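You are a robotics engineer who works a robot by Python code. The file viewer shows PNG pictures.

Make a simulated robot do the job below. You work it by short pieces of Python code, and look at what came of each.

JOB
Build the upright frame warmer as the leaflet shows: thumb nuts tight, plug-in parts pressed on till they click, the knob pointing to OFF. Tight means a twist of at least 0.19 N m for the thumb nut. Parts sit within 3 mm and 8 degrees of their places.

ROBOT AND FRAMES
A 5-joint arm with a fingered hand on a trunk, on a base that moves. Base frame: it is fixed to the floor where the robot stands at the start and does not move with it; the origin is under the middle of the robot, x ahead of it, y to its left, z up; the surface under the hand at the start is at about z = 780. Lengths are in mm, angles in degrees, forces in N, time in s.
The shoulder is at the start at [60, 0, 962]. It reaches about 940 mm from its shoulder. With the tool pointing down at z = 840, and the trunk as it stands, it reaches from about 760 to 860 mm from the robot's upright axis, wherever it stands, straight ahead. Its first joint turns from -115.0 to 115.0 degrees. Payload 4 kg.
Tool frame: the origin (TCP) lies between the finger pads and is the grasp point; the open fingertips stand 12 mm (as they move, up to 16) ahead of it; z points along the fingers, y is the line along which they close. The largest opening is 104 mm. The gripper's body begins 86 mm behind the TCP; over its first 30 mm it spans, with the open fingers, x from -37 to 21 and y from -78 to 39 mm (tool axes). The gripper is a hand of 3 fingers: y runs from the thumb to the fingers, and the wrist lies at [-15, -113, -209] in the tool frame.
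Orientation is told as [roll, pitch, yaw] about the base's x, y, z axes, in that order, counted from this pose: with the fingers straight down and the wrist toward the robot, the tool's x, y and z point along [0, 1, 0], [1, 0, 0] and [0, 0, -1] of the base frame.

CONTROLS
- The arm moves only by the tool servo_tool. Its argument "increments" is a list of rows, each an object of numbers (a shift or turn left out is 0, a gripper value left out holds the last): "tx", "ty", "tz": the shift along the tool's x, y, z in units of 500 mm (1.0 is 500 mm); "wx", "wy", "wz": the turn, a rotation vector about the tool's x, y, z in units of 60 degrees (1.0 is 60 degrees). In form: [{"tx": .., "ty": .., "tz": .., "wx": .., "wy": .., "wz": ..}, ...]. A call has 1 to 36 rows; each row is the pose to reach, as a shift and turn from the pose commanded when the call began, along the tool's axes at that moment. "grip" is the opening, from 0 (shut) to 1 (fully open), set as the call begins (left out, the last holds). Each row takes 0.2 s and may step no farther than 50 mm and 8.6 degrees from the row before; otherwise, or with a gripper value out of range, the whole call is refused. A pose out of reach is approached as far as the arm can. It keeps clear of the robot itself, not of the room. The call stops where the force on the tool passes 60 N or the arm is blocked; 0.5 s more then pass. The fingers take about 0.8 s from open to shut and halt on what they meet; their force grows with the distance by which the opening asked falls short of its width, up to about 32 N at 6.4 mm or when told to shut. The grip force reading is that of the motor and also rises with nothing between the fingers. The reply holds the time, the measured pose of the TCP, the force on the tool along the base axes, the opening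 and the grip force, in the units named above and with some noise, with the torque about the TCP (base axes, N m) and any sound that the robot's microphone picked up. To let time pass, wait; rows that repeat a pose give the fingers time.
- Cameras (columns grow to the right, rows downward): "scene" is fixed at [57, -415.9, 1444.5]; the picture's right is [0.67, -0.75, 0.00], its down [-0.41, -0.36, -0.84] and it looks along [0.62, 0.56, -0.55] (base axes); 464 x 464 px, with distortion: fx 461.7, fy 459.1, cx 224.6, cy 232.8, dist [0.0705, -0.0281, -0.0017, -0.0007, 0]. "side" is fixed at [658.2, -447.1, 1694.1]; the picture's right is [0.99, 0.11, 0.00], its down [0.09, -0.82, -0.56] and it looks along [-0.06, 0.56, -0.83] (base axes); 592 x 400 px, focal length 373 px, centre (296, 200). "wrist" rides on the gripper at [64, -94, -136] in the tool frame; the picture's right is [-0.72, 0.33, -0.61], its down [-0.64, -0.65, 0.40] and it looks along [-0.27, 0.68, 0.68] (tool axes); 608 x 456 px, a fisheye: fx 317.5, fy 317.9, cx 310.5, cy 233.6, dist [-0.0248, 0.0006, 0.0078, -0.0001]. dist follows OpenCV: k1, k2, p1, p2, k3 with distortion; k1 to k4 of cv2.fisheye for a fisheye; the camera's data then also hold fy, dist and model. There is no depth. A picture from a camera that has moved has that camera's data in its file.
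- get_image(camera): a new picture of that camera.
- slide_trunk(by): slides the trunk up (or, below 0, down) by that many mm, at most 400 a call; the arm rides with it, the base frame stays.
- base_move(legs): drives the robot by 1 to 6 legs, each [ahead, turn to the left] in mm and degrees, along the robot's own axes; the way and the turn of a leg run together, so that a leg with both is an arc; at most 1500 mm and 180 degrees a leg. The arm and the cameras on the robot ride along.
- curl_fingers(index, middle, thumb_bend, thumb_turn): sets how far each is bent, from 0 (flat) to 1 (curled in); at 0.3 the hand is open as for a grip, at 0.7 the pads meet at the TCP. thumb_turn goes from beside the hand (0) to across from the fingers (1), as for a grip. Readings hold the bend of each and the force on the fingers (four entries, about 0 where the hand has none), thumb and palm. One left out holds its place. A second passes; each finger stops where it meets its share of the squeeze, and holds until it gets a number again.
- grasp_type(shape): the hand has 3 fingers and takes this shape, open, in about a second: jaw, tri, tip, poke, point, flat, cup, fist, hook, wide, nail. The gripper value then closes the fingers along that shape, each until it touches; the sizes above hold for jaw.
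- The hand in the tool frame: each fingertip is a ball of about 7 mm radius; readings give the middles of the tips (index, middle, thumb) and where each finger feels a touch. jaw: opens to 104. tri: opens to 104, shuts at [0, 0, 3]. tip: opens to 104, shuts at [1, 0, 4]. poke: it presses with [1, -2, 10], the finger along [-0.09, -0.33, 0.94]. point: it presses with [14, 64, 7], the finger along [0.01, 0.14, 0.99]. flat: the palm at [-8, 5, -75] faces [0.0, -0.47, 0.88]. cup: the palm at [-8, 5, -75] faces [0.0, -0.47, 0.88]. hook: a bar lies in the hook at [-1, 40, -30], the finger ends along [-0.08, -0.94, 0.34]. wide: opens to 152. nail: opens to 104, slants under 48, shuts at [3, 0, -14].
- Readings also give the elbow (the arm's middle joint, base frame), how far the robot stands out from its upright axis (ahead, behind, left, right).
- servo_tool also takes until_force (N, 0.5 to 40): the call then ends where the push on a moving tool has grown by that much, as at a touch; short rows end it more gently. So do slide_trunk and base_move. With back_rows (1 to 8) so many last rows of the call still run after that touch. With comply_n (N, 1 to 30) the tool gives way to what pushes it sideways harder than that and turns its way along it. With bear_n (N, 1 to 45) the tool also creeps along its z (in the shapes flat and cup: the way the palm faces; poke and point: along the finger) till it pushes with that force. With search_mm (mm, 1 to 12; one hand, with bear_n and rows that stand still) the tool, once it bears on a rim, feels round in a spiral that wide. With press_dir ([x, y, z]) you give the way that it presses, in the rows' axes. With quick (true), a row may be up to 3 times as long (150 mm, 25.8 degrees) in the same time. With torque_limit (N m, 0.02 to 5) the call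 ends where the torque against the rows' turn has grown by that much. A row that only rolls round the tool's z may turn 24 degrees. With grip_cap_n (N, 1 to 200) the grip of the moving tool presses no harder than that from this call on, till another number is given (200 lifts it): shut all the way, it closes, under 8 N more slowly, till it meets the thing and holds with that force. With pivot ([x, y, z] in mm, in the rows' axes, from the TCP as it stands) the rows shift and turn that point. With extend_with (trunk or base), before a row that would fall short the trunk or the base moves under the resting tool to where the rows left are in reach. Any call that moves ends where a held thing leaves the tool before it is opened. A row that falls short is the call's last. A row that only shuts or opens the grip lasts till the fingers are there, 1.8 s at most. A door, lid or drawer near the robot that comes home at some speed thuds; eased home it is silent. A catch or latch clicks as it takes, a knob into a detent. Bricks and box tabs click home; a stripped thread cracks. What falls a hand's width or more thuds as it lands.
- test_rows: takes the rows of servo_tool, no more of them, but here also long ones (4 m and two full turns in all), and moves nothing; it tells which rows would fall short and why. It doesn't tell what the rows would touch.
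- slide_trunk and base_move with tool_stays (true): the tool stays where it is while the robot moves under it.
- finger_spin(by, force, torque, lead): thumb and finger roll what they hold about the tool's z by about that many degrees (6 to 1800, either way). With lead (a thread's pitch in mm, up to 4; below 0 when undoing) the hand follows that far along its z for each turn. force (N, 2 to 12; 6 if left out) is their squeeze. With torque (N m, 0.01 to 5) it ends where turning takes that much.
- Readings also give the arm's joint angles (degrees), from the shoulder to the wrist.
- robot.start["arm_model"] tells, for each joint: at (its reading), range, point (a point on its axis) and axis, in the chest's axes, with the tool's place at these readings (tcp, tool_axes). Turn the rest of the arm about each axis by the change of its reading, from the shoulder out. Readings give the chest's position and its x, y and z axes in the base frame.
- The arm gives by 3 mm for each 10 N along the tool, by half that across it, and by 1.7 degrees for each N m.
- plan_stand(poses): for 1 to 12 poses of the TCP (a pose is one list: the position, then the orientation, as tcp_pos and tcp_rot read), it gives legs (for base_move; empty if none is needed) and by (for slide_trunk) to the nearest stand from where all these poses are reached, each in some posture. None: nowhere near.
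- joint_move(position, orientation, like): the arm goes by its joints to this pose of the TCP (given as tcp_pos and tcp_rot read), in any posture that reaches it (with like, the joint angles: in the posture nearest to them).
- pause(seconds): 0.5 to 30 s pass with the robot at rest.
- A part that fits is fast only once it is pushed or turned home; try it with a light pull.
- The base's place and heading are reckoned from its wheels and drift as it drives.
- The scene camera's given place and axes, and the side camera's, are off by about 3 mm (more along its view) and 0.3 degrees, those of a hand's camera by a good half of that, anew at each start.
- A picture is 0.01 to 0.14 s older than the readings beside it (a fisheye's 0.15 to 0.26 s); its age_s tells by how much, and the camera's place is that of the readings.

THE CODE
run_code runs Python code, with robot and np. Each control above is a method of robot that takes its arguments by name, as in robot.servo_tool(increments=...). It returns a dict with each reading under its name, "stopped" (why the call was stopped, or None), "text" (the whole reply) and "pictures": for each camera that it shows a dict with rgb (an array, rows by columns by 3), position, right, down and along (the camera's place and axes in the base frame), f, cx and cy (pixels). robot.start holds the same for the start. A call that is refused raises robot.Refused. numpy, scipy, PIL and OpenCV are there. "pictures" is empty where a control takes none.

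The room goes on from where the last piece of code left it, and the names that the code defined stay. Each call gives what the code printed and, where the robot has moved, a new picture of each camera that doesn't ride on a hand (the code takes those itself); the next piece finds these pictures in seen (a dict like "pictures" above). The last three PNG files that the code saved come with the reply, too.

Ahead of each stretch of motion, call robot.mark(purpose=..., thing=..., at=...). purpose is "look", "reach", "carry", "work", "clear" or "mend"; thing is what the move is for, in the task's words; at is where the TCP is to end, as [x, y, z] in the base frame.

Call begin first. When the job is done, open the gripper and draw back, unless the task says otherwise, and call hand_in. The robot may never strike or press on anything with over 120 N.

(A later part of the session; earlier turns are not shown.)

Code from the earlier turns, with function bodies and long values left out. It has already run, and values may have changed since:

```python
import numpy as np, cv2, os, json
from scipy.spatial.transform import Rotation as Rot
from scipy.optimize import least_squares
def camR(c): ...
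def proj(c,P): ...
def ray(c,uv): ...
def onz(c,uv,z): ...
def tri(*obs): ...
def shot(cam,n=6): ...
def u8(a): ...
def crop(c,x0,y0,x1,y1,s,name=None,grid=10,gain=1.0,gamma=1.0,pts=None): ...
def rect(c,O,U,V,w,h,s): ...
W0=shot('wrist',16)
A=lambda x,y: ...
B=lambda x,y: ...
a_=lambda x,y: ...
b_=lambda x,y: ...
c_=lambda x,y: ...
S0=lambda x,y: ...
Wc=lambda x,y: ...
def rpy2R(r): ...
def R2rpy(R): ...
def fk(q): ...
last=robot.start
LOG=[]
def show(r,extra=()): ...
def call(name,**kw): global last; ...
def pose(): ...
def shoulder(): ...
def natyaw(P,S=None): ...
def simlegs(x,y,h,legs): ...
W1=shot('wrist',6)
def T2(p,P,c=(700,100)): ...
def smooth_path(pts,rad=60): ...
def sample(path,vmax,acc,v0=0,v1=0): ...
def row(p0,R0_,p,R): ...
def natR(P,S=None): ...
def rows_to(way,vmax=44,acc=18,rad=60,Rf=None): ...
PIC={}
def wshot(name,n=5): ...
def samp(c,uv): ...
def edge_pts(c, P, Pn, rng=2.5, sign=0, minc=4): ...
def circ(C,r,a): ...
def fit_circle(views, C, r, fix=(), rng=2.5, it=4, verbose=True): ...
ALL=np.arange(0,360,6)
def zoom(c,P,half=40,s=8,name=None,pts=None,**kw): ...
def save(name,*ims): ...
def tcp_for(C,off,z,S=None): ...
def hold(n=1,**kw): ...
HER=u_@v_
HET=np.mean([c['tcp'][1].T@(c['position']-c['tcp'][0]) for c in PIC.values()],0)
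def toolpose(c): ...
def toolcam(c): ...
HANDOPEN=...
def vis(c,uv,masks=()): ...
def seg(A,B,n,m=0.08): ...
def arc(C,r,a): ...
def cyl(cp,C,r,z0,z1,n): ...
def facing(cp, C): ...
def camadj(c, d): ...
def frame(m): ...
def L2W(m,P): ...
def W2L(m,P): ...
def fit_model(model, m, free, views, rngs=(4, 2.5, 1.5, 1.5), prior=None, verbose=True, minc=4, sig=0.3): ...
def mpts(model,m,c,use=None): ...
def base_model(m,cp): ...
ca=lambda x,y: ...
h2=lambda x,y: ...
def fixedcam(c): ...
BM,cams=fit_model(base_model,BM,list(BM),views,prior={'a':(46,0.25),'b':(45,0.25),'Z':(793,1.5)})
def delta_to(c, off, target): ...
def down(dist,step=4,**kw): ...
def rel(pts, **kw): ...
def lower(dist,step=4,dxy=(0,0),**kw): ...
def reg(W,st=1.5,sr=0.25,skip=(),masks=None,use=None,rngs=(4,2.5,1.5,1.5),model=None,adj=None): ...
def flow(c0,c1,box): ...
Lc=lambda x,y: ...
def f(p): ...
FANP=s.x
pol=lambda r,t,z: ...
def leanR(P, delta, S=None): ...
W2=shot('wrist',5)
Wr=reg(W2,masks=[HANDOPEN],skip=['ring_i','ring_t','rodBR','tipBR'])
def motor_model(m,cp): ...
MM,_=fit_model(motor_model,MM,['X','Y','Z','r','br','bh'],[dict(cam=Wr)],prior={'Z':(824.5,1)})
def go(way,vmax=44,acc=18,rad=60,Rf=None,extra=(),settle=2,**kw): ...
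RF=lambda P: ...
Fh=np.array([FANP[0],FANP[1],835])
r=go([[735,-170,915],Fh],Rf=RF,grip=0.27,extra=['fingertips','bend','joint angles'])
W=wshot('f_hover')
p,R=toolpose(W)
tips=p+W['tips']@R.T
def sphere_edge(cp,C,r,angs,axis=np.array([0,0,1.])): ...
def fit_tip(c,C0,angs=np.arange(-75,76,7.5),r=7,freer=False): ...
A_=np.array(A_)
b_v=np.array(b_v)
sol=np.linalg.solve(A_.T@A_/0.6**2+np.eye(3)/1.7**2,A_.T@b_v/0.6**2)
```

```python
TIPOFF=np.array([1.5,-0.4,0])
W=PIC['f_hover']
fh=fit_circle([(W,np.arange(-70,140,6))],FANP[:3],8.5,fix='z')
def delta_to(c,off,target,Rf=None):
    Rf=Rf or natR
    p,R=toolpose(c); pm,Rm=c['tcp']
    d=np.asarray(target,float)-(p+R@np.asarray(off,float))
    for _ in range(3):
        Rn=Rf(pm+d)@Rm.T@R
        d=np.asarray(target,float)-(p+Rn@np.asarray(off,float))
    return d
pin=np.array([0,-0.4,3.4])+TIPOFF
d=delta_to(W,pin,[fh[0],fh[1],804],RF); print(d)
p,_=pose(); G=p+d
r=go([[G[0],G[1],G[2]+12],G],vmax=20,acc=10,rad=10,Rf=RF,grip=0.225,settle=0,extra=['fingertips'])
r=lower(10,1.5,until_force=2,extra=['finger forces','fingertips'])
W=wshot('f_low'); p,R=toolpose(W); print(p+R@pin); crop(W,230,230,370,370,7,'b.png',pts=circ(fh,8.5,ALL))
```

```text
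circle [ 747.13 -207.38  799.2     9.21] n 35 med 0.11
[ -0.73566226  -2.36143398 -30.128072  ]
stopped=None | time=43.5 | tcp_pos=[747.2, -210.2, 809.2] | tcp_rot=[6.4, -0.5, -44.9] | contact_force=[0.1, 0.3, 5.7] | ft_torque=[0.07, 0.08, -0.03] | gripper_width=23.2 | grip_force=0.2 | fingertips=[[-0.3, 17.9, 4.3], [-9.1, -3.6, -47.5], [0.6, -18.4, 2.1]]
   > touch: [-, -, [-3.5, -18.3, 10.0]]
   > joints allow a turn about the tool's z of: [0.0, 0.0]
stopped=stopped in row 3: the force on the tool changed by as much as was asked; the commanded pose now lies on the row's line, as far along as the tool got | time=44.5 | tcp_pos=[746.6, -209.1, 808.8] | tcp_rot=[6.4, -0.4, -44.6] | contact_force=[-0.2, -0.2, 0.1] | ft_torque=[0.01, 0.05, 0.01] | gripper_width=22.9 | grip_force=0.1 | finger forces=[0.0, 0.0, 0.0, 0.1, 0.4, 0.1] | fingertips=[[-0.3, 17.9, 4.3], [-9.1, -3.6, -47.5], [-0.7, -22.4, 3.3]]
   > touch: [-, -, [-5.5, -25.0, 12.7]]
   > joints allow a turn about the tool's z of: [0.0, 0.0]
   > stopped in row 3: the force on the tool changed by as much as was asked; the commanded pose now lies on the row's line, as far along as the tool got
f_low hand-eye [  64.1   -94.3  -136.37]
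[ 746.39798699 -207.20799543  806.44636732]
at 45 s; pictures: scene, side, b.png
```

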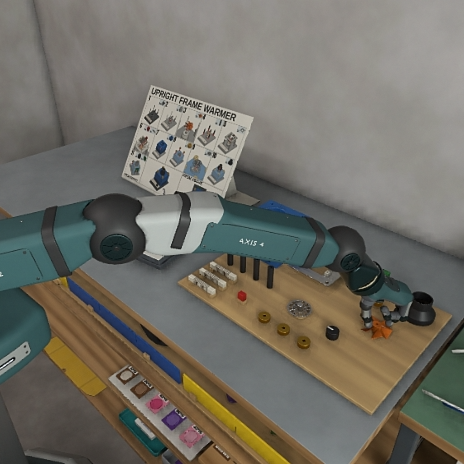

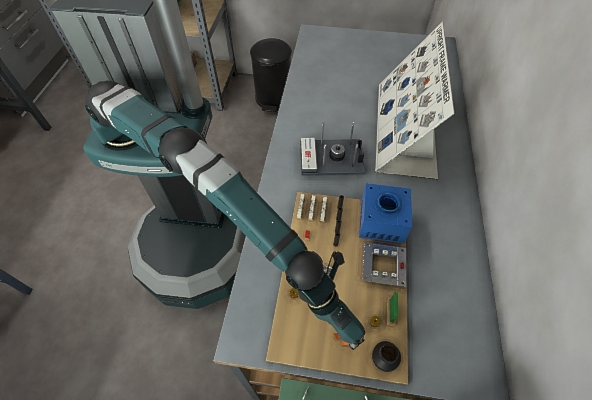

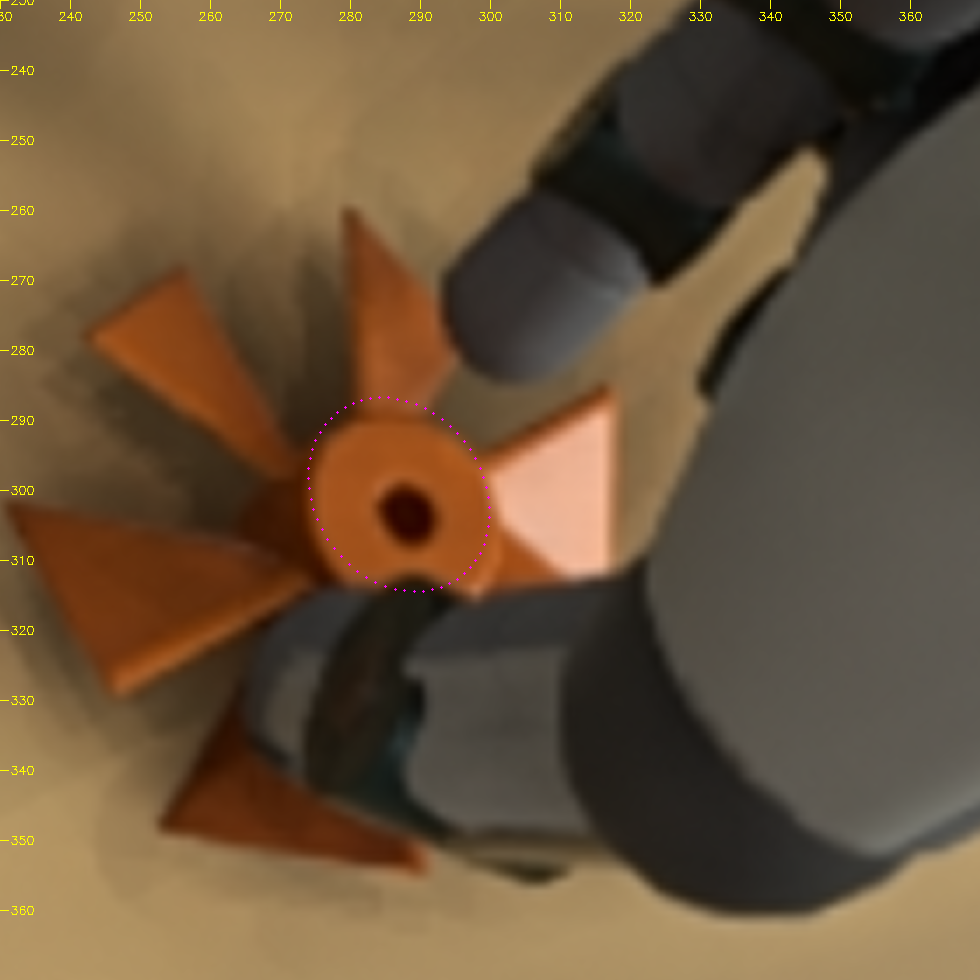

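```python
W=PIC['f_low']; Wh=PIC['f_hover']
def fan_model(m,cp):
    E={}; f=facing(cp,(0,0))
    E['hub']=arc([0,0,0],m['r'],np.arange(0,360,12)); E['hole']=arc([0,0,0],m['hr'],np.arange(0,360,30))
    for k in range(6):
        TT=pol(m['r1'],60*k,m['z1']); TL=pol(m['r1'],m['t2']+60*k,m['z2']); RT=pol(9,m['t0']+60*k,m['z0'])
        E[f'b{k}tip']=seg(TT,TL,6,0.15); E[f'b{k}top']=seg(RT+(TT-RT)*0.3,TT,5,0.12)
    return E
FM=dict(X=747.1,Y=-207.3,Z=799.2,yaw=-14,r=9,hr=2.5,r1=30,z1=-3.9,z2=-15.3,t2=-37.4,t0=5,z0=-4.5)
THUMB=np.array([(262,312),(322,308),(322,250),(608,200),(608,456),(300,360),(262,345)],np.float32)
IDX=np.array([(291,265),(330,215),(360,250),(310,288),(291,286)],np.float32)
vs=[dict(cam=PIC['m_hover'],st=1.5,sr=0.15),dict(cam=PIC['m_low'],st=1.5,sr=0.15),dict(cam=Wh,st=0.8,sr=0.15,masks=[THUMB,IDX])]
FM,cs=fit_model(fan_model,FM,list(FM),vs)
FM2,_=fit_model(fan_model,FM,['X','Y','yaw'],[dict(cam=W,masks=[THUMB,IDX])])
FM3,_=fit_model(fan_model,FM2,['X','Y','Z','yaw','rx','ry'] if 0 else ['X','Y','Z','yaw'],[dict(cam=W,masks=[THUMB,IDX])])
p,R=toolpose(W); tips=p+(W['tips']+TIPOFF)@R.T; print('tips in fan frame',W2L(FM2,tips).round(1), [np.degrees(np.arctan2(q[1],q[0])).round(0) for q in W2L(FM2,tips)])
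sp=np.concatenate([sphere_edge(W['position'],tips[i],7,np.arange(0,360,10.))[0] for i in (0,2)])
crop(W,220,230,370,370,7,'a.png',pts=np.r_[mpts(fan_model,FM2,W),sp],gamma=0.7)
SCn=shot('scene',8); save('b.png',crop(SCn,350,285,420,350,14,gamma=0.7))
print(last['text'])
```

```text
{'X': '747.35±1.10', 'Y': '-207.62±1.53', 'Z': '798.28±2.91', 'yaw': '-13.50±0.30', 'r': '9.09±0.16', 'hr': '2.59±0.11', 'r1': '30.09±0.50', 'z1': '-3.84±0.29', 'z2': '-14.99±0.64', 't2': '-37.62±1.76', 't0': '6.03±1.84', 'z0': '-4.26±0.50'}
  view n 106 med 0.17 adj [-0.21 -0.57 -0.25 -0.02  0.04  0.01]
  view n 106 med 0.2 adj [ 0.07  0.24  0.42  0.01  0.   -0.  ]
  view n 66 med 0.2 adj [ 0.04  0.09 -0.05  0.02  0.   -0.01]
{'X': '745.41±0.11', 'Y': '-207.95±0.10', 'yaw': '-11.96±0.39'}
  view n 71 med 0.22 adj [0. 0. 0. 0. 0. 0.]
{'X': '745.52±0.16', 'Y': '-208.54±0.42', 'Z': '797.38±0.67', 'yaw': '-12.11±0.39'}
  view n 72 med 0.21 adj [0. 0. 0. 0. 0. 0.]
tips in fan frame [[ 16.1  -9.1   7.3]
 [-10.1  -9.6  57.7]
 [-18.1  12.2   8.1]] [np.float64(-30.0), np.float64(-136.0), np.float64(146.0)]
time: 44.5
tcp_pos: [746.6, -209.1, 808.8]
tcp_rot: [6.4, -0.4, -44.6]
contact_force: [-0.2, -0.2, 0.1]
ft_torque: [0.01, 0.05, 0.01]
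gripper_width: 22.9
grip_force: 0.1
shape: tip
bend: [0.61, 0.93, 0.61, 1.0]
finger forces: [0.0, 0.0, 0.0, 0.1, 0.4, 0.1]
fingertips: [[-0.3, 17.9, 4.3], [-9.1, -3.6, -47.5], [-0.7, -22.4, 3.3]]
touch: [-, -, [-5.5, -25.0, 12.7]]
joint angles: [-54.2, 72.3, 0.0, 37.6, 0.0, 32.4, 10.5]
elbow: [359.1, 51.0, 1099.3]
joints allow a turn about the tool's z of: [0.0, 0.0]
trunk travel left (down, up): [-546.0, 444.0]
robot x, y, heading: [86.6, 308.3, -90.6]
stands out: [562.0, 286.0, 698.0, 326.0]
chest position: [92.6, 308.4, 1032.7]
chest axes: [[-0.0099, -1.0, 0.0], [1.0, -0.0099, -0.0003], [0.0003, 0.0, 1.0]]
stopped in row 3: the force on the tool changed by as much as was asked; the commanded pose now lies on the row's line, as far along as the tool got
at 45 s; pictures: a.png, b.png
```

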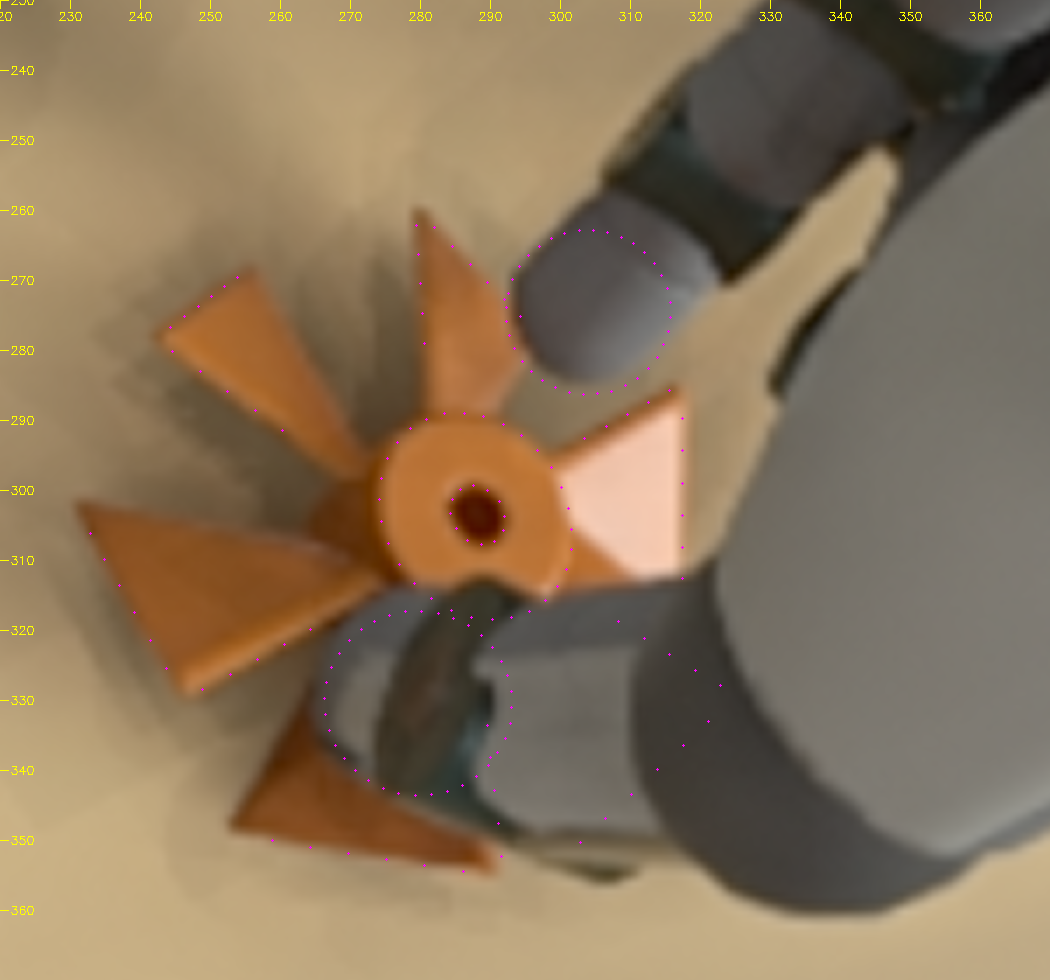

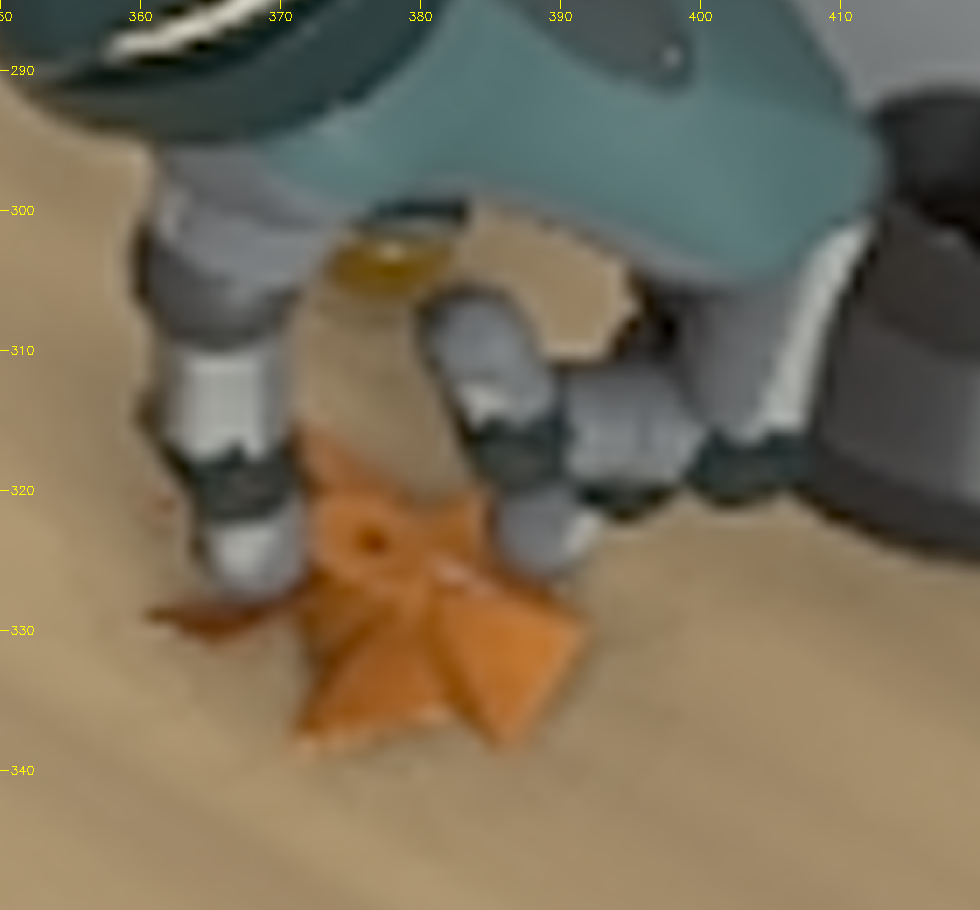

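```python
EOFF=np.array([0.0,2.9,3.8]); HET_raw=HET.copy(); HET=HET_raw-EOFF
def fixcam(c):
    if c.get('fixed'): return c
    R=camR(c).T@HER; c['position']=np.asarray(c['position'])-R@EOFF; c['fixed']=True; return c
for c in list(PIC.values())+[W0,W1]: fixcam(c)
def wshot(name,n=5):
    c=fixcam(shot('wrist',n)); c['tcp']=pose(); c['tips']=np.array(last['fingertips']); c['base']=last['robot x, y, heading']; PIC[name]=c
    p,R=toolpose(c); print(name,'tool by camera',p.round(1),R2rpy(R).round(2)); return c
Rb=rpy2R([0,0,7.4]); sh=-Rb@EOFF; print(sh)
for k,v in zip('XYZ',sh): BM[k]+=v; MM[k]+=v
W=PIC['f_low']; FM2.update(X=FM2['X']-2.35,Y=FM2['Y']+1.75,Z=FM2['Z']+3.8)
FM2,_=fit_model(fan_model,FM2,['X','Y','yaw'],[dict(cam=W,masks=[THUMB,IDX])])
p,R=toolpose(W); hub=np.array([FM2['X'],FM2['Y'],FM2['Z']]); print('hub in tool',R.T@(hub-p))
d=hub-(p+R@np.array([0,-0.4,4.0])); print(d)
r=rel([[d[0]*.5,d[1]*.5,0.7],[d[0],d[1],0.3]]+[[d[0],d[1],-k*1.2] for k in range(1,8)],until_force=4,extra=['finger forces','fingertips'])
```

```text
[-2.87584637 -0.37350723  3.8       ]
{'X': '743.03±0.11', 'Y': '-206.17±0.10', 'yaw': '-11.96±0.39'}
  view n 71 med 0.22 adj [0. 0. 0. 0. 0. 0.]
hub in tool [-0.6014679  -3.94647446  7.53808012]
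[-2.65133063  2.33350337 -3.6031186 ]
stopped=stopped in row 8: the force on the tool changed by as much as was asked; the commanded pose now lies on the row's line, as far along as the tool got | time=46.6 | tcp_pos=[744.2, -207.2, 806.1] | tcp_rot=[6.4, -0.4, -44.6] | contact_force=[-0.4, -0.1, 0.8] | ft_torque=[0.0, 0.02, -0.02] | gripper_width=24.6 | grip_force=0.1 | finger forces=[0.3, 0.0, 0.0, 0.1, 0.0, 0.1] | fingertips=[[-0.3, 17.9, 4.3], [-9.1, -3.6, -47.5], [0.2, -19.8, 1.7]]
   > joints allow a turn about the tool's z of: [0.0, 0.0]
   > stopped in row 8: the force on the tool changed by as much as was asked; the commanded pose now lies on the row's line, as far along as the tool got
at 47 s; pictures: scene, side
```

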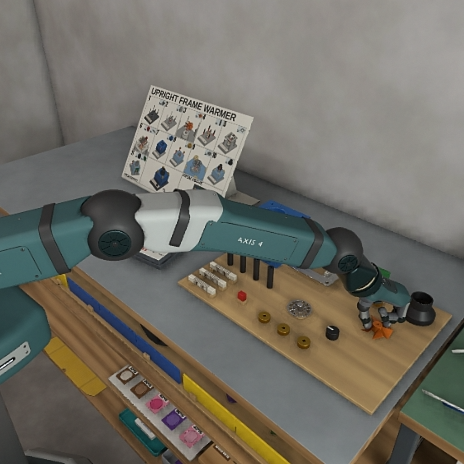

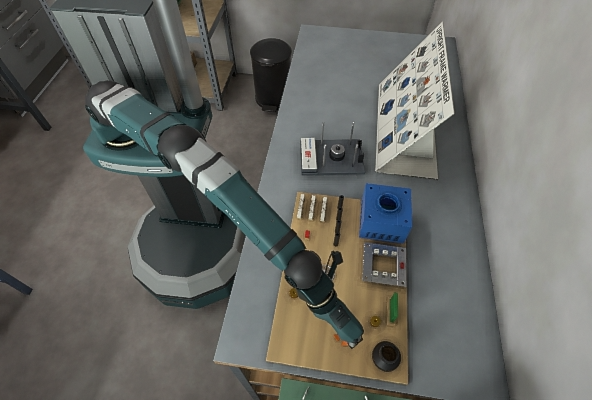

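```python
W=wshot('f_low2'); FM3,_=fit_model(fan_model,FM2,['X','Y','yaw'],[dict(cam=W,masks=[THUMB,IDX])])
p,R=toolpose(W); print('hub in tool',R.T@(np.array([FM3['X'],FM3['Y'],FM3['Z']])-p))
a=crop(W,220,230,370,370,5,pts=mpts(fan_model,FM3,W),gamma=0.7)
r=lower(1.5,1.5,extra=['finger forces','fingertips'])
r=hold(1,grip=0.0,grip_cap_n=14)
W=wshot('f_grip'); save('a.png',a,crop(W,220,230,370,370,5,gamma=0.7))
```

```text
f_low2 tool by camera [ 743.6 -206.8  806.9] [  6.34  -0.28 -44.66]
{'X': '744.13±0.11', 'Y': '-207.85±0.10', 'yaw': '-9.51±0.43'}
  view n 63 med 0.23 adj [0. 0. 0. 0. 0. 0.]
hub in tool [-0.9066053   1.14290858  4.79923796]
stopped=None | time=47.1 | tcp_pos=[743.7, -207.7, 806.3] | tcp_rot=[6.4, -0.4, -44.7] | contact_force=[-0.1, 1.0, 1.6] | ft_torque=[0.04, 0.05, 0.0] | gripper_width=21.6 | grip_force=0.0 | finger forces=[0.1, 0.0, 0.1, 0.0, 2.0, 0.0] | fingertips=[[-0.3, 17.9, 4.3], [-9.1, -3.6, -47.5], [0.4, -20.3, 3.1]]
   > touch: [-, -, [-5.3, -21.8, 12.5]]
   > joints allow a turn about the tool's z of: [0.0, 0.0]
stopped=None | time=48.0 | tcp_pos=[743.5, -208.3, 808.2] | tcp_rot=[6.4, -0.4, -44.9] | contact_force=[0.4, 1.3, 4.9] | ft_torque=[0.07, 0.03, -0.01] | gripper_width=9.4 | grip_force=0.8 | fingertips=[[0.9, 18.1, 5.2], [-9.1, -3.6, -47.5], [-0.1, -12.9, 3.4]] | finger forces=[3.2, 0.1, 0.0, 0.0, 5.2, 0.0]
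   > mean force: [-0.06, 0.82, 3.74]
   > touch: [[-0.7, 13.7, 6.1], -, [-2.9, -14.3, 10.6]]
   > joints allow a turn about the tool's z of: [0.0, 0.0]
f_grip tool by camera [ 742.  -207.6  807.9] [  6.39  -0.25 -44.73]
at 48 s; pictures: scene, side, a.png
```

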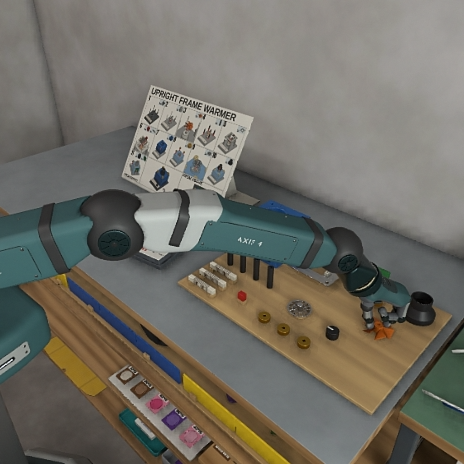

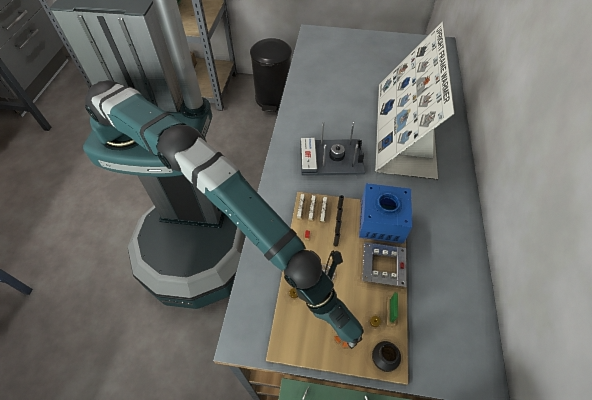

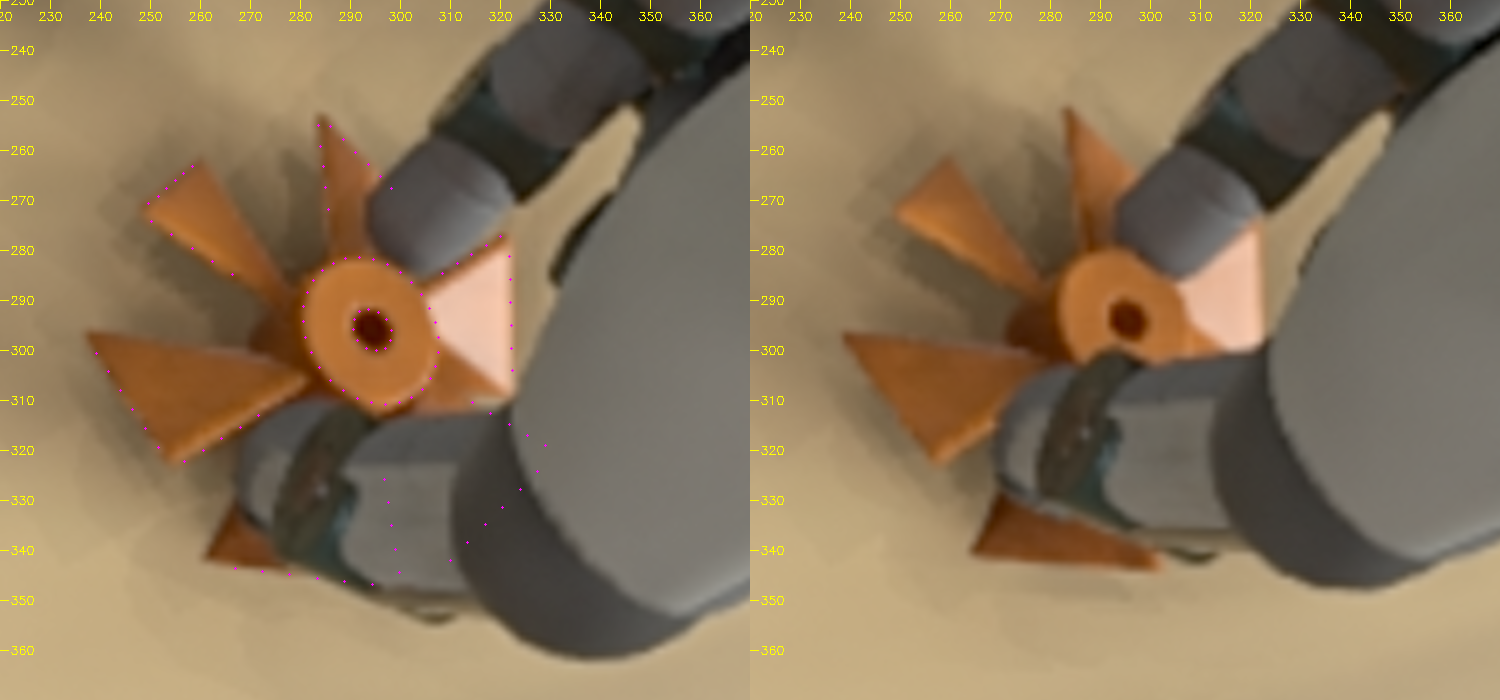

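```python
r=hold(3)
W=wshot('f_grip2'); FM3,_=fit_model(fan_model,FM3,['X','Y','yaw'],[dict(cam=W,masks=[THUMB+[0,-14],IDX])])
p,R=toolpose(W); print('hub in tool',R.T@(np.array([FM3['X'],FM3['Y'],FM3['Z']])-p))
SCn=shot('scene',6)
save('a.png',crop(W,220,230,370,370,5,gamma=0.7,pts=mpts(fan_model,FM3,W)),crop(SCn,355,295,405,345,14,gamma=0.7))
```

```text
stopped=None | time=49.1 | tcp_pos=[743.8, -208.6, 808.0] | tcp_rot=[6.5, -0.5, -44.8] | contact_force=[-0.1, 1.1, 4.0] | ft_torque=[0.02, -0.01, -0.03] | gripper_width=11.3 | grip_force=14.2 | fingertips=[[-0.4, 16.7, 4.2], [-7.5, -3.3, -53.4], [1.1, -8.8, 3.0]] | finger forces=[14.4, 0.0, 0.0, 0.0, 15.9, 0.0]
   > mean force: [0.13, 0.53, 4.25]
   > touch: [[-0.4, 14.1, 5.3], -, [-1.1, -6.2, 5.0]]
   > joints allow a turn about the tool's z of: [0.0, 0.0]
f_grip2 tool by camera [ 742.3 -208.   807.8] [  6.41  -0.39 -44.73]
{'X': '745.38±0.16', 'Y': '-212.09±0.14', 'yaw': '-3.72±0.62'}
  view n 48 med 0.31 adj [0. 0. 0. 0. 0. 0.]
hub in tool [-1.41030434  5.02608425  5.59294521]
at 49 s; pictures: scene, side, a.png
```

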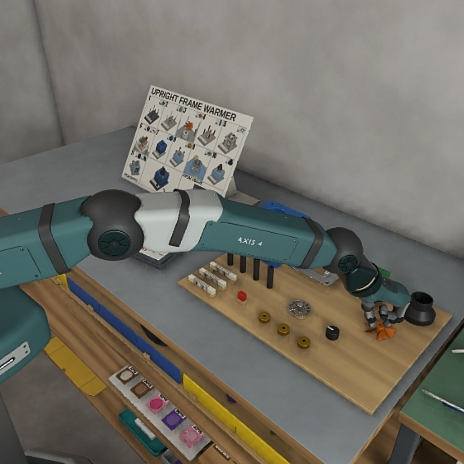

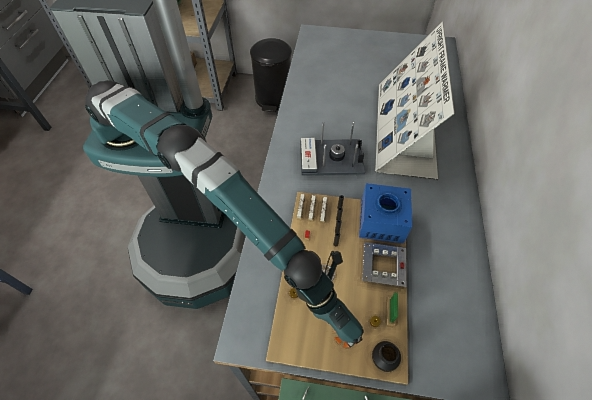

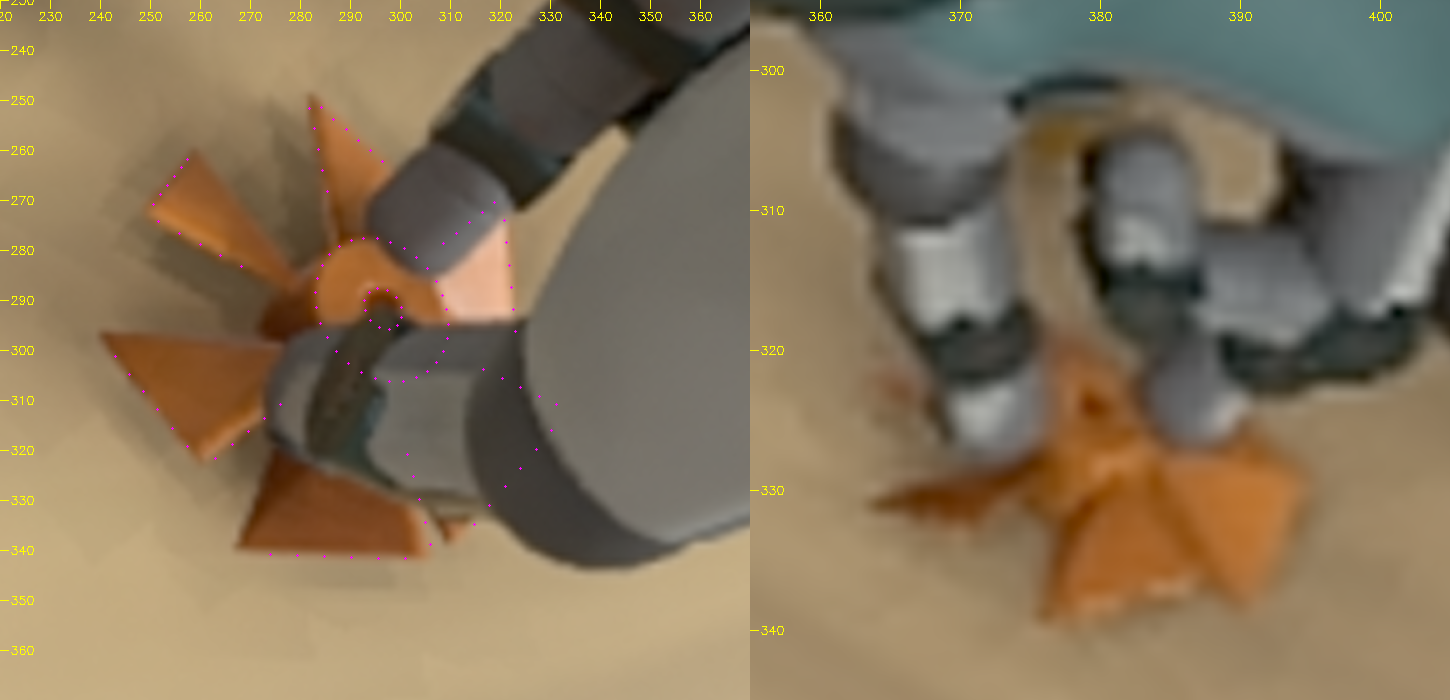

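```python
robot.mark(purpose='carry',thing='fan',at=[697,342,852])
r=rel([[0,0,3],[0,0,6],[0,0,9],[0,0,9],[0,0,9]],extra=['finger forces','fingertips'])
W=wshot('f_lift'); 
def in_tool(m,c):
    p,R=toolpose(c); O,Rz=frame(m); return R.T@(O-p),R.T@Rz
def from_tool(m,c,o,Rl):
    p,R=toolpose(c); m=dict(m); O=p+R@o; e=Rot.from_matrix(R@Rl).as_euler('xyz',degrees=True); m.update(X=O[0],Y=O[1],Z=O[2],rx=e[0],ry=e[1],yaw=e[2]); return m
o,Rl=in_tool(FM3,PIC['f_grip2']); FM4=from_tool(FM3,W,o,Rl)
TH2=np.array([(270,300),(280,292),(324,290),(324,250),(608,200),(608,456),(310,340),(270,322)],np.float32)
FM4,_=fit_model(fan_model,FM4,['X','Y','yaw','rx','ry'],[dict(cam=W,masks=[TH2,IDX])]); print(in_tool(FM4,W)[0])
SCn=shot('scene',6)
save('a.png',crop(W,220,230,370,370,5,gamma=0.7,pts=mpts(fan_model,FM4,W)),crop(SCn,355,295,405,345,14,gamma=0.7))
```

```text
stopped=None | time=50.4 | tcp_pos=[743.6, -206.7, 813.4] | tcp_rot=[6.3, -0.3, -44.7] | contact_force=[0.0, -0.2, -0.2] | ft_torque=[-0.01, -0.03, 0.0] | gripper_width=11.2 | grip_force=14.2 | finger forces=[13.4, 0.0, 0.0, 0.0, 12.0, 0.0] | fingertips=[[-0.4, 16.7, 4.2], [-8.4, -2.8, -59.1], [-0.1, -9.3, 3.7]]
   > mean force: [0.19, 0.1, -0.07]
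   > touch: [[0.8, 13.7, 5.3], -, [-0.8, -4.6, 5.0]]
   > joints allow a turn about the tool's z of: [0.0, 0.0]
f_lift tool by camera [ 743.4 -206.6  813.9] [  6.45  -0.26 -44.73]
{'X': '745.54±0.15', 'Y': '-210.36±0.15', 'yaw': '0.05±0.62', 'rx': '-1.42±0.52', 'ry': '-0.30±0.68'}
  view n 49 med 0.16 adj [0. 0. 0. 0. 0. 0.]
[-1.80568403  4.17151626  5.54429251]
at 50 s; pictures: scene, side, a.png
```

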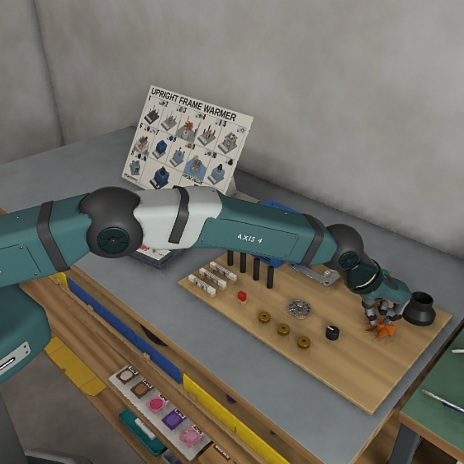

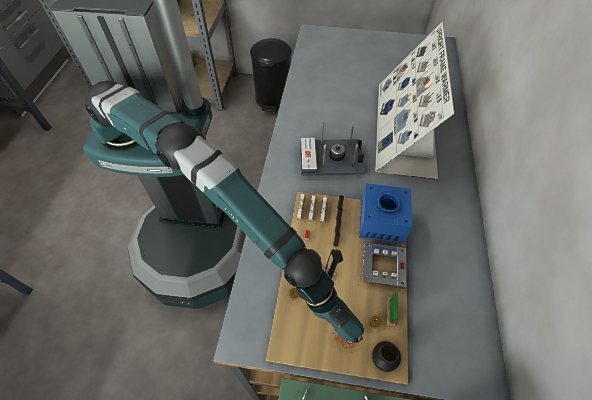

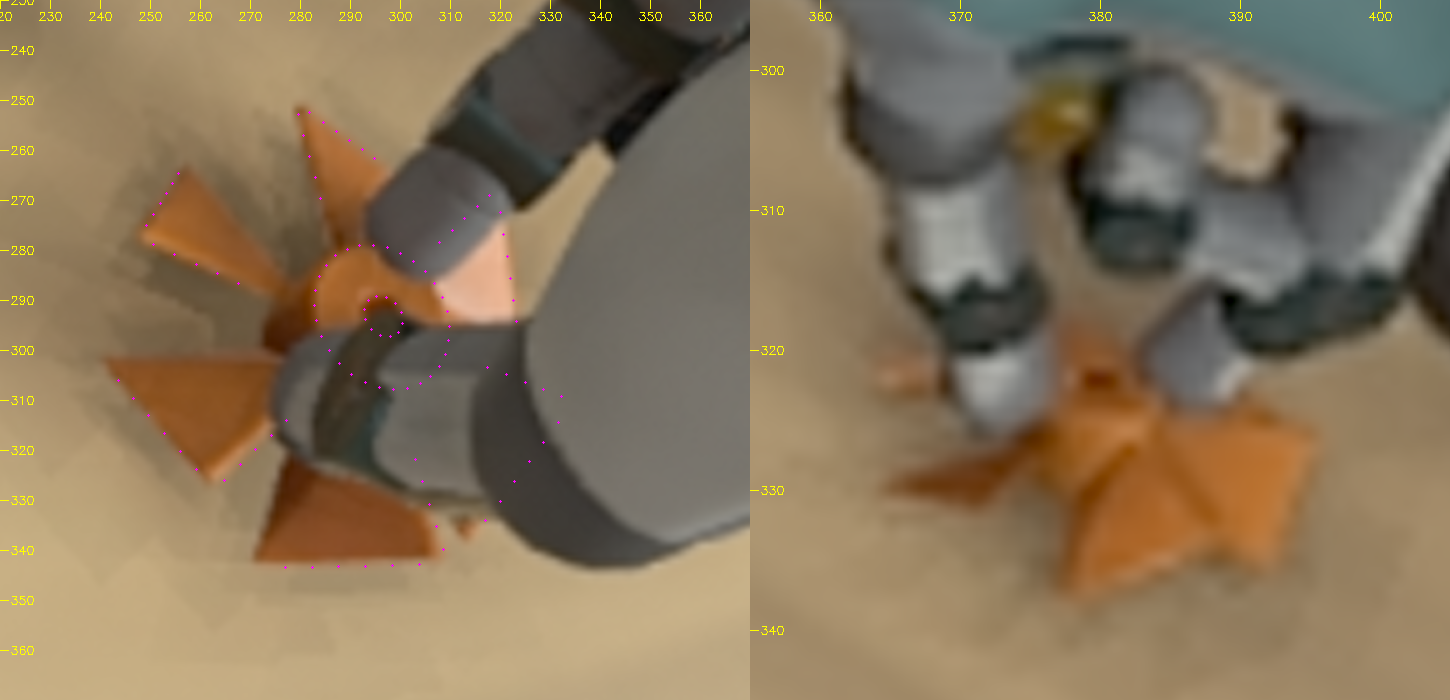

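```python
r=call('pause',seconds=1.0); show(r,['fingertips','finger forces'])
W=wshot('f_lift2'); o,Rl=in_tool(FM4,PIC['f_lift']); FM5=from_tool(FM4,W,o,Rl)
FM5,_=fit_model(fan_model,FM5,['X','Y','yaw','rx','ry'],[dict(cam=W,masks=[TH2,IDX])]); print(in_tool(FM5,W)[0])
save('a.png',crop(PIC['f_lift'],220,230,370,370,5,gamma=0.7),crop(W,220,230,370,370,5,gamma=0.7,pts=mpts(fan_model,FM5,W)))
```

```text
stopped=None | time=51.4 | tcp_pos=[743.6, -206.7, 813.5] | tcp_rot=[6.3, -0.3, -44.7] | contact_force=[-0.1, 0.4, 0.0] | ft_torque=[0.02, 0.01, 0.04] | gripper_width=11.2 | grip_force=14.5 | fingertips=[[-0.4, 16.7, 4.2], [-8.4, -2.8, -59.1], [-0.1, -9.3, 3.7]] | finger forces=[13.5, 0.0, 0.1, 0.0, 12.1, 0.0]
   > mean force: [0.23, 0.05, 0.02]
   > touch: [[0.0, 13.4, 5.8], -, [-1.0, -4.3, 5.8]]
f_lift2 tool by camera [ 743.5 -206.6  813.9] [  6.45  -0.27 -44.73]
{'X': '745.67±0.15', 'Y': '-210.42±0.15', 'yaw': '0.22±0.64', 'rx': '-1.31±0.53', 'ry': '-0.34±0.70'}
  view n 49 med 0.15 adj [0. 0. 0. 0. 0. 0.]
[-1.83439917  4.2036947   5.54119989]
at 51 s; pictures: scene, side, a.png
```

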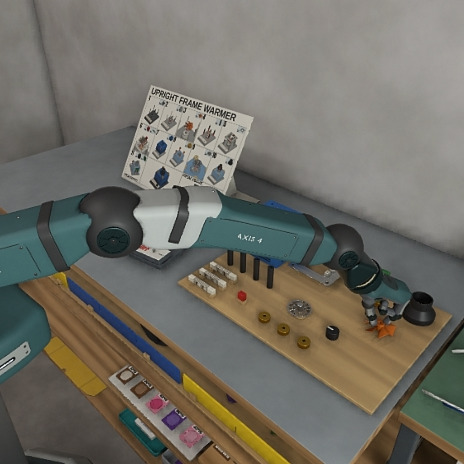

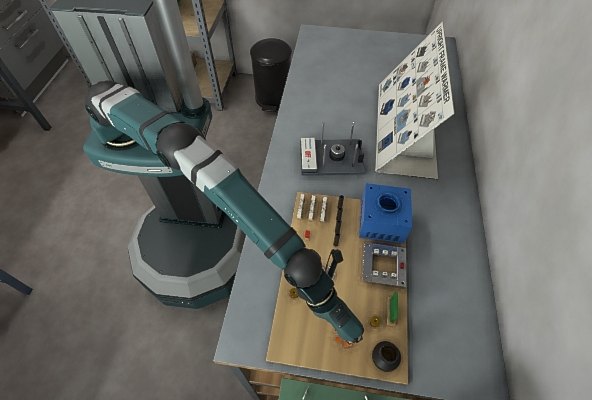

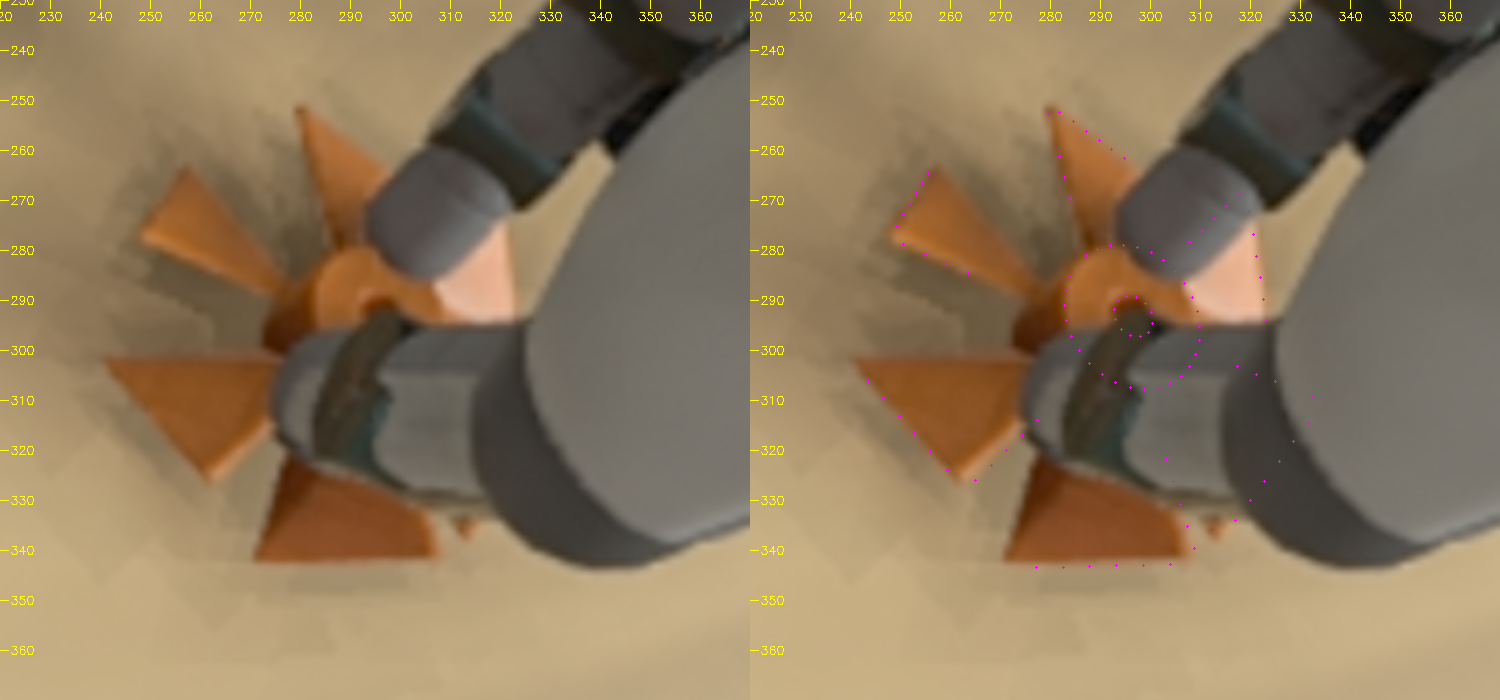

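```python
o,Rl=in_tool(FM5,W); bot=o+Rl@np.array([0,0,-15.2]); print(bot)
tgt=np.array([MM['X'],MM['Y'],858]); R=RF(tgt); G=tgt-R@bot; print(G)
p,_=pose()
r=go([[p[0]-3,p[1]+3,880],[720,-50,935],[G[0],G[1],940],G],Rf=RF,vmax=42,acc=14,rad=45,extra=['fingertips','finger forces'])
W=wshot('f_pre'); Wr=reg(W,skip=['rodBR','tipBR','tipBL','ring_i','ring_t','panel2'])
FM6=from_tool(FM5,Wr,o,Rl); FM6,_=fit_model(fan_model,FM6,['X','Y','yaw','rx','ry'],[dict(cam=Wr,masks=[TH2,IDX])]); print(in_tool(FM6,Wr)[0],'fan bottom',L2W(FM6,[0,0,-15.2]))
crop(Wr,100,150,400,456,4,'a.png',gamma=0.7,pts=np.r_[mpts(fan_model,FM6,Wr),mpts(base_model,BM,Wr),mpts(motor_model,MM,Wr)])
```

```text
[-3.72415022  4.44050126 20.62141088]
[693.48343892 342.73051579 878.89985744]
stopped=None | time=55.7 | tcp_pos=[692.7, 342.6, 879.5] | tcp_rot=[6.0, 0.1, -0.9] | contact_force=[0.4, 0.5, 0.2] | ft_torque=[-0.02, 0.01, -0.05] | gripper_width=11.7 | grip_force=5.2 | fingertips=[[-0.4, 16.7, 4.2], [-8.3, -4.1, -53.3], [1.1, -9.4, 3.5]] | finger forces=[5.5, 0.0, 0.1, 0.0, 4.7, 0.0]
   > mean force: [0.37, 0.43, -0.58]
   > touch: [[-0.2, 13.1, 5.8], -, [-1.8, -4.9, 5.7]]
   > joints allow a turn about the tool's z of: [0.0, 0.0]
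f_pre tool by camera [690.8 341.3 879.9] [ 5.84  0.06 -0.92]
{}
  view n 117 med 0.15 adj [ 0.2   1.25 -0.56  0.09  0.07  0.08]
  tool [690.97 342.51 879.35] [ 5.92  0.13 -0.84]
{'X': '694.31±0.13', 'Y': '342.30±0.11', 'yaw': '42.77±0.43', 'rx': '-3.55±0.61', 'ry': '-0.14±0.68'}
  view n 51 med 0.19 adj [0. 0. 0. 0. 0. 0.]
[-0.74928377  3.35911179  5.65576464] fan bottom [694.97929746 341.62965657 858.47141493]
at 56 s; pictures: scene, side, a.png
```

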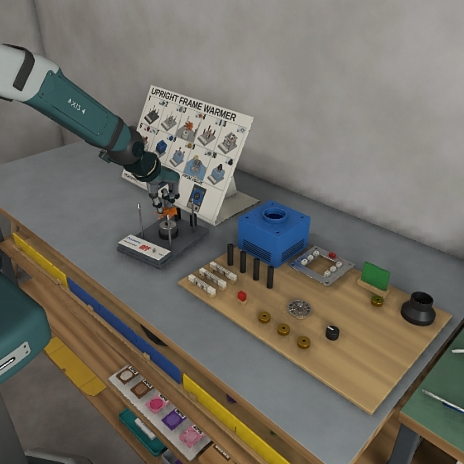

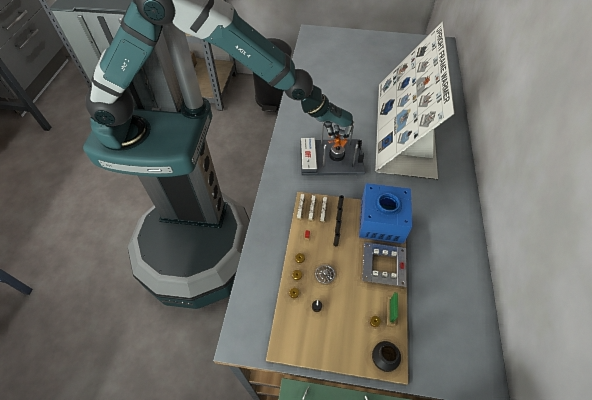

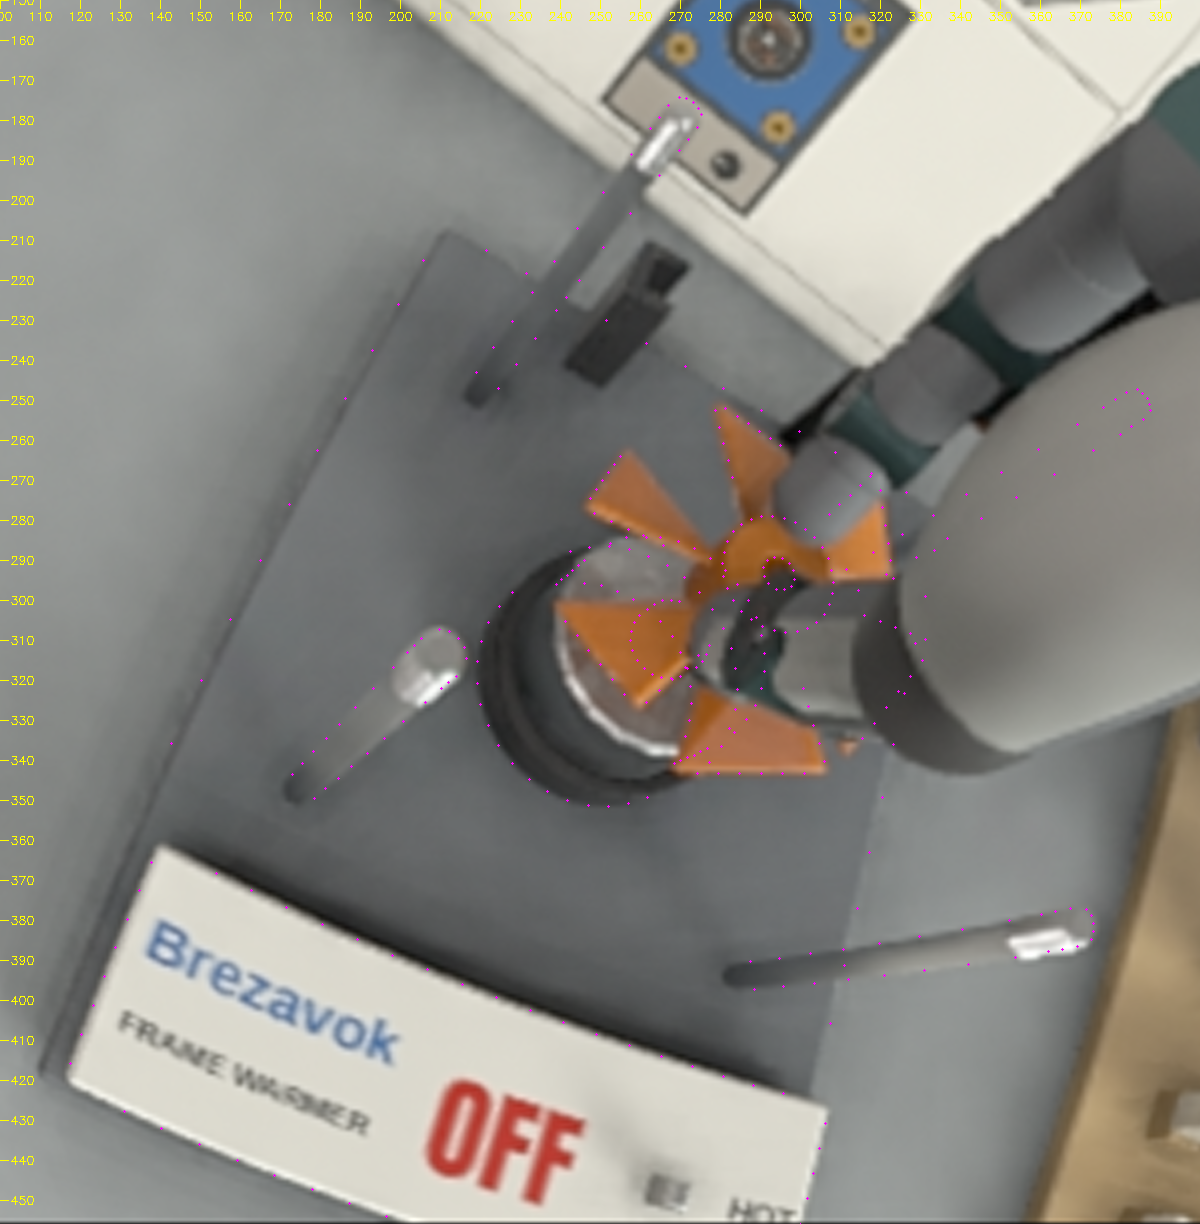

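```python
FM7=from_tool(FM5,Wr,o+[-0.1,0,1.2],Rl)
FM7,_=fit_model(fan_model,FM7,['X','Y','Z','yaw','rx','ry'],[dict(cam=Wr,masks=[TH2,IDX])],prior={'X':(FM7['X'],0.3),'Y':(FM7['Y'],0.3)})
fb=L2W(FM7,[0,0,-15.2]); print(in_tool(FM7,Wr)[0],'fan bottom',fb)
MM2,_=fit_model(motor_model,MM,['X','Y'],[dict(cam=Wr,use=['side'])])
d=np.array([MM['X'],MM['Y'],0])-fb; print(d)
robot.mark(purpose='work',thing='fan',at=[696,342,854])
r=rel([[d[0]*.6,d[1]*.6,-3],[d[0],d[1],-6],[d[0],d[1],-9]]+[[d[0],d[1],-9-2*k] for k in range(1,12)],until_force=3,extra=['finger forces','fingertips'])
W=wshot('f_touch'); crop(W,200,220,380,380,6,'a.png',gamma=0.7)
```

```text
{'X': '695.18±0.23', 'Y': '341.63±0.16', 'Z': '871.91±0.46', 'yaw': '42.88±0.47', 'rx': '-3.66±0.57', 'ry': '-1.38±0.77'}
  view n 52 med 0.19 adj [0. 0. 0. 0. 0. 0.]
[-1.57409779  4.24445885  7.31200223] fan bottom [696.11175326 341.17022169 856.74299725]
{'X': '702.18±1.46', 'Y': '340.01±0.70'}
  view n 9 med 0.63 adj [0. 0. 0. 0. 0. 0.]
[ 1.77771074e+00 -5.61325302e-02 -8.56742997e+02]
stopped=stopped in row 9: the force on the tool changed by as much as was asked; the commanded pose now lies on the row's line, as far along as the tool got | time=57.9 | tcp_pos=[693.7, 342.6, 864.0] | tcp_rot=[6.0, 0.1, -0.9] | contact_force=[-0.3, -0.5, 2.8] | ft_torque=[0.03, 0.02, 0.0] | gripper_width=10.1 | grip_force=8.9 | finger forces=[8.6, 0.0, 0.0, 0.0, 7.4, 0.1] | fingertips=[[0.1, 16.4, 4.6], [-8.3, -4.1, -53.3], [-0.5, -10.4, 2.6]]
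   > touch: [[-0.1, 13.6, 5.6], -, [-0.7, -6.0, 6.4]]
   > joints allow a turn about the tool's z of: [0.0, 0.0]
   > stopped in row 9: the force on the tool changed by as much as was asked; the commanded pose now lies on the row's line, as far along as the tool got
f_touch tool by camera [692.6 341.4 865.1] [ 5.98 -0.04 -0.88]
at 58 s; pictures: scene, side, a.png
```

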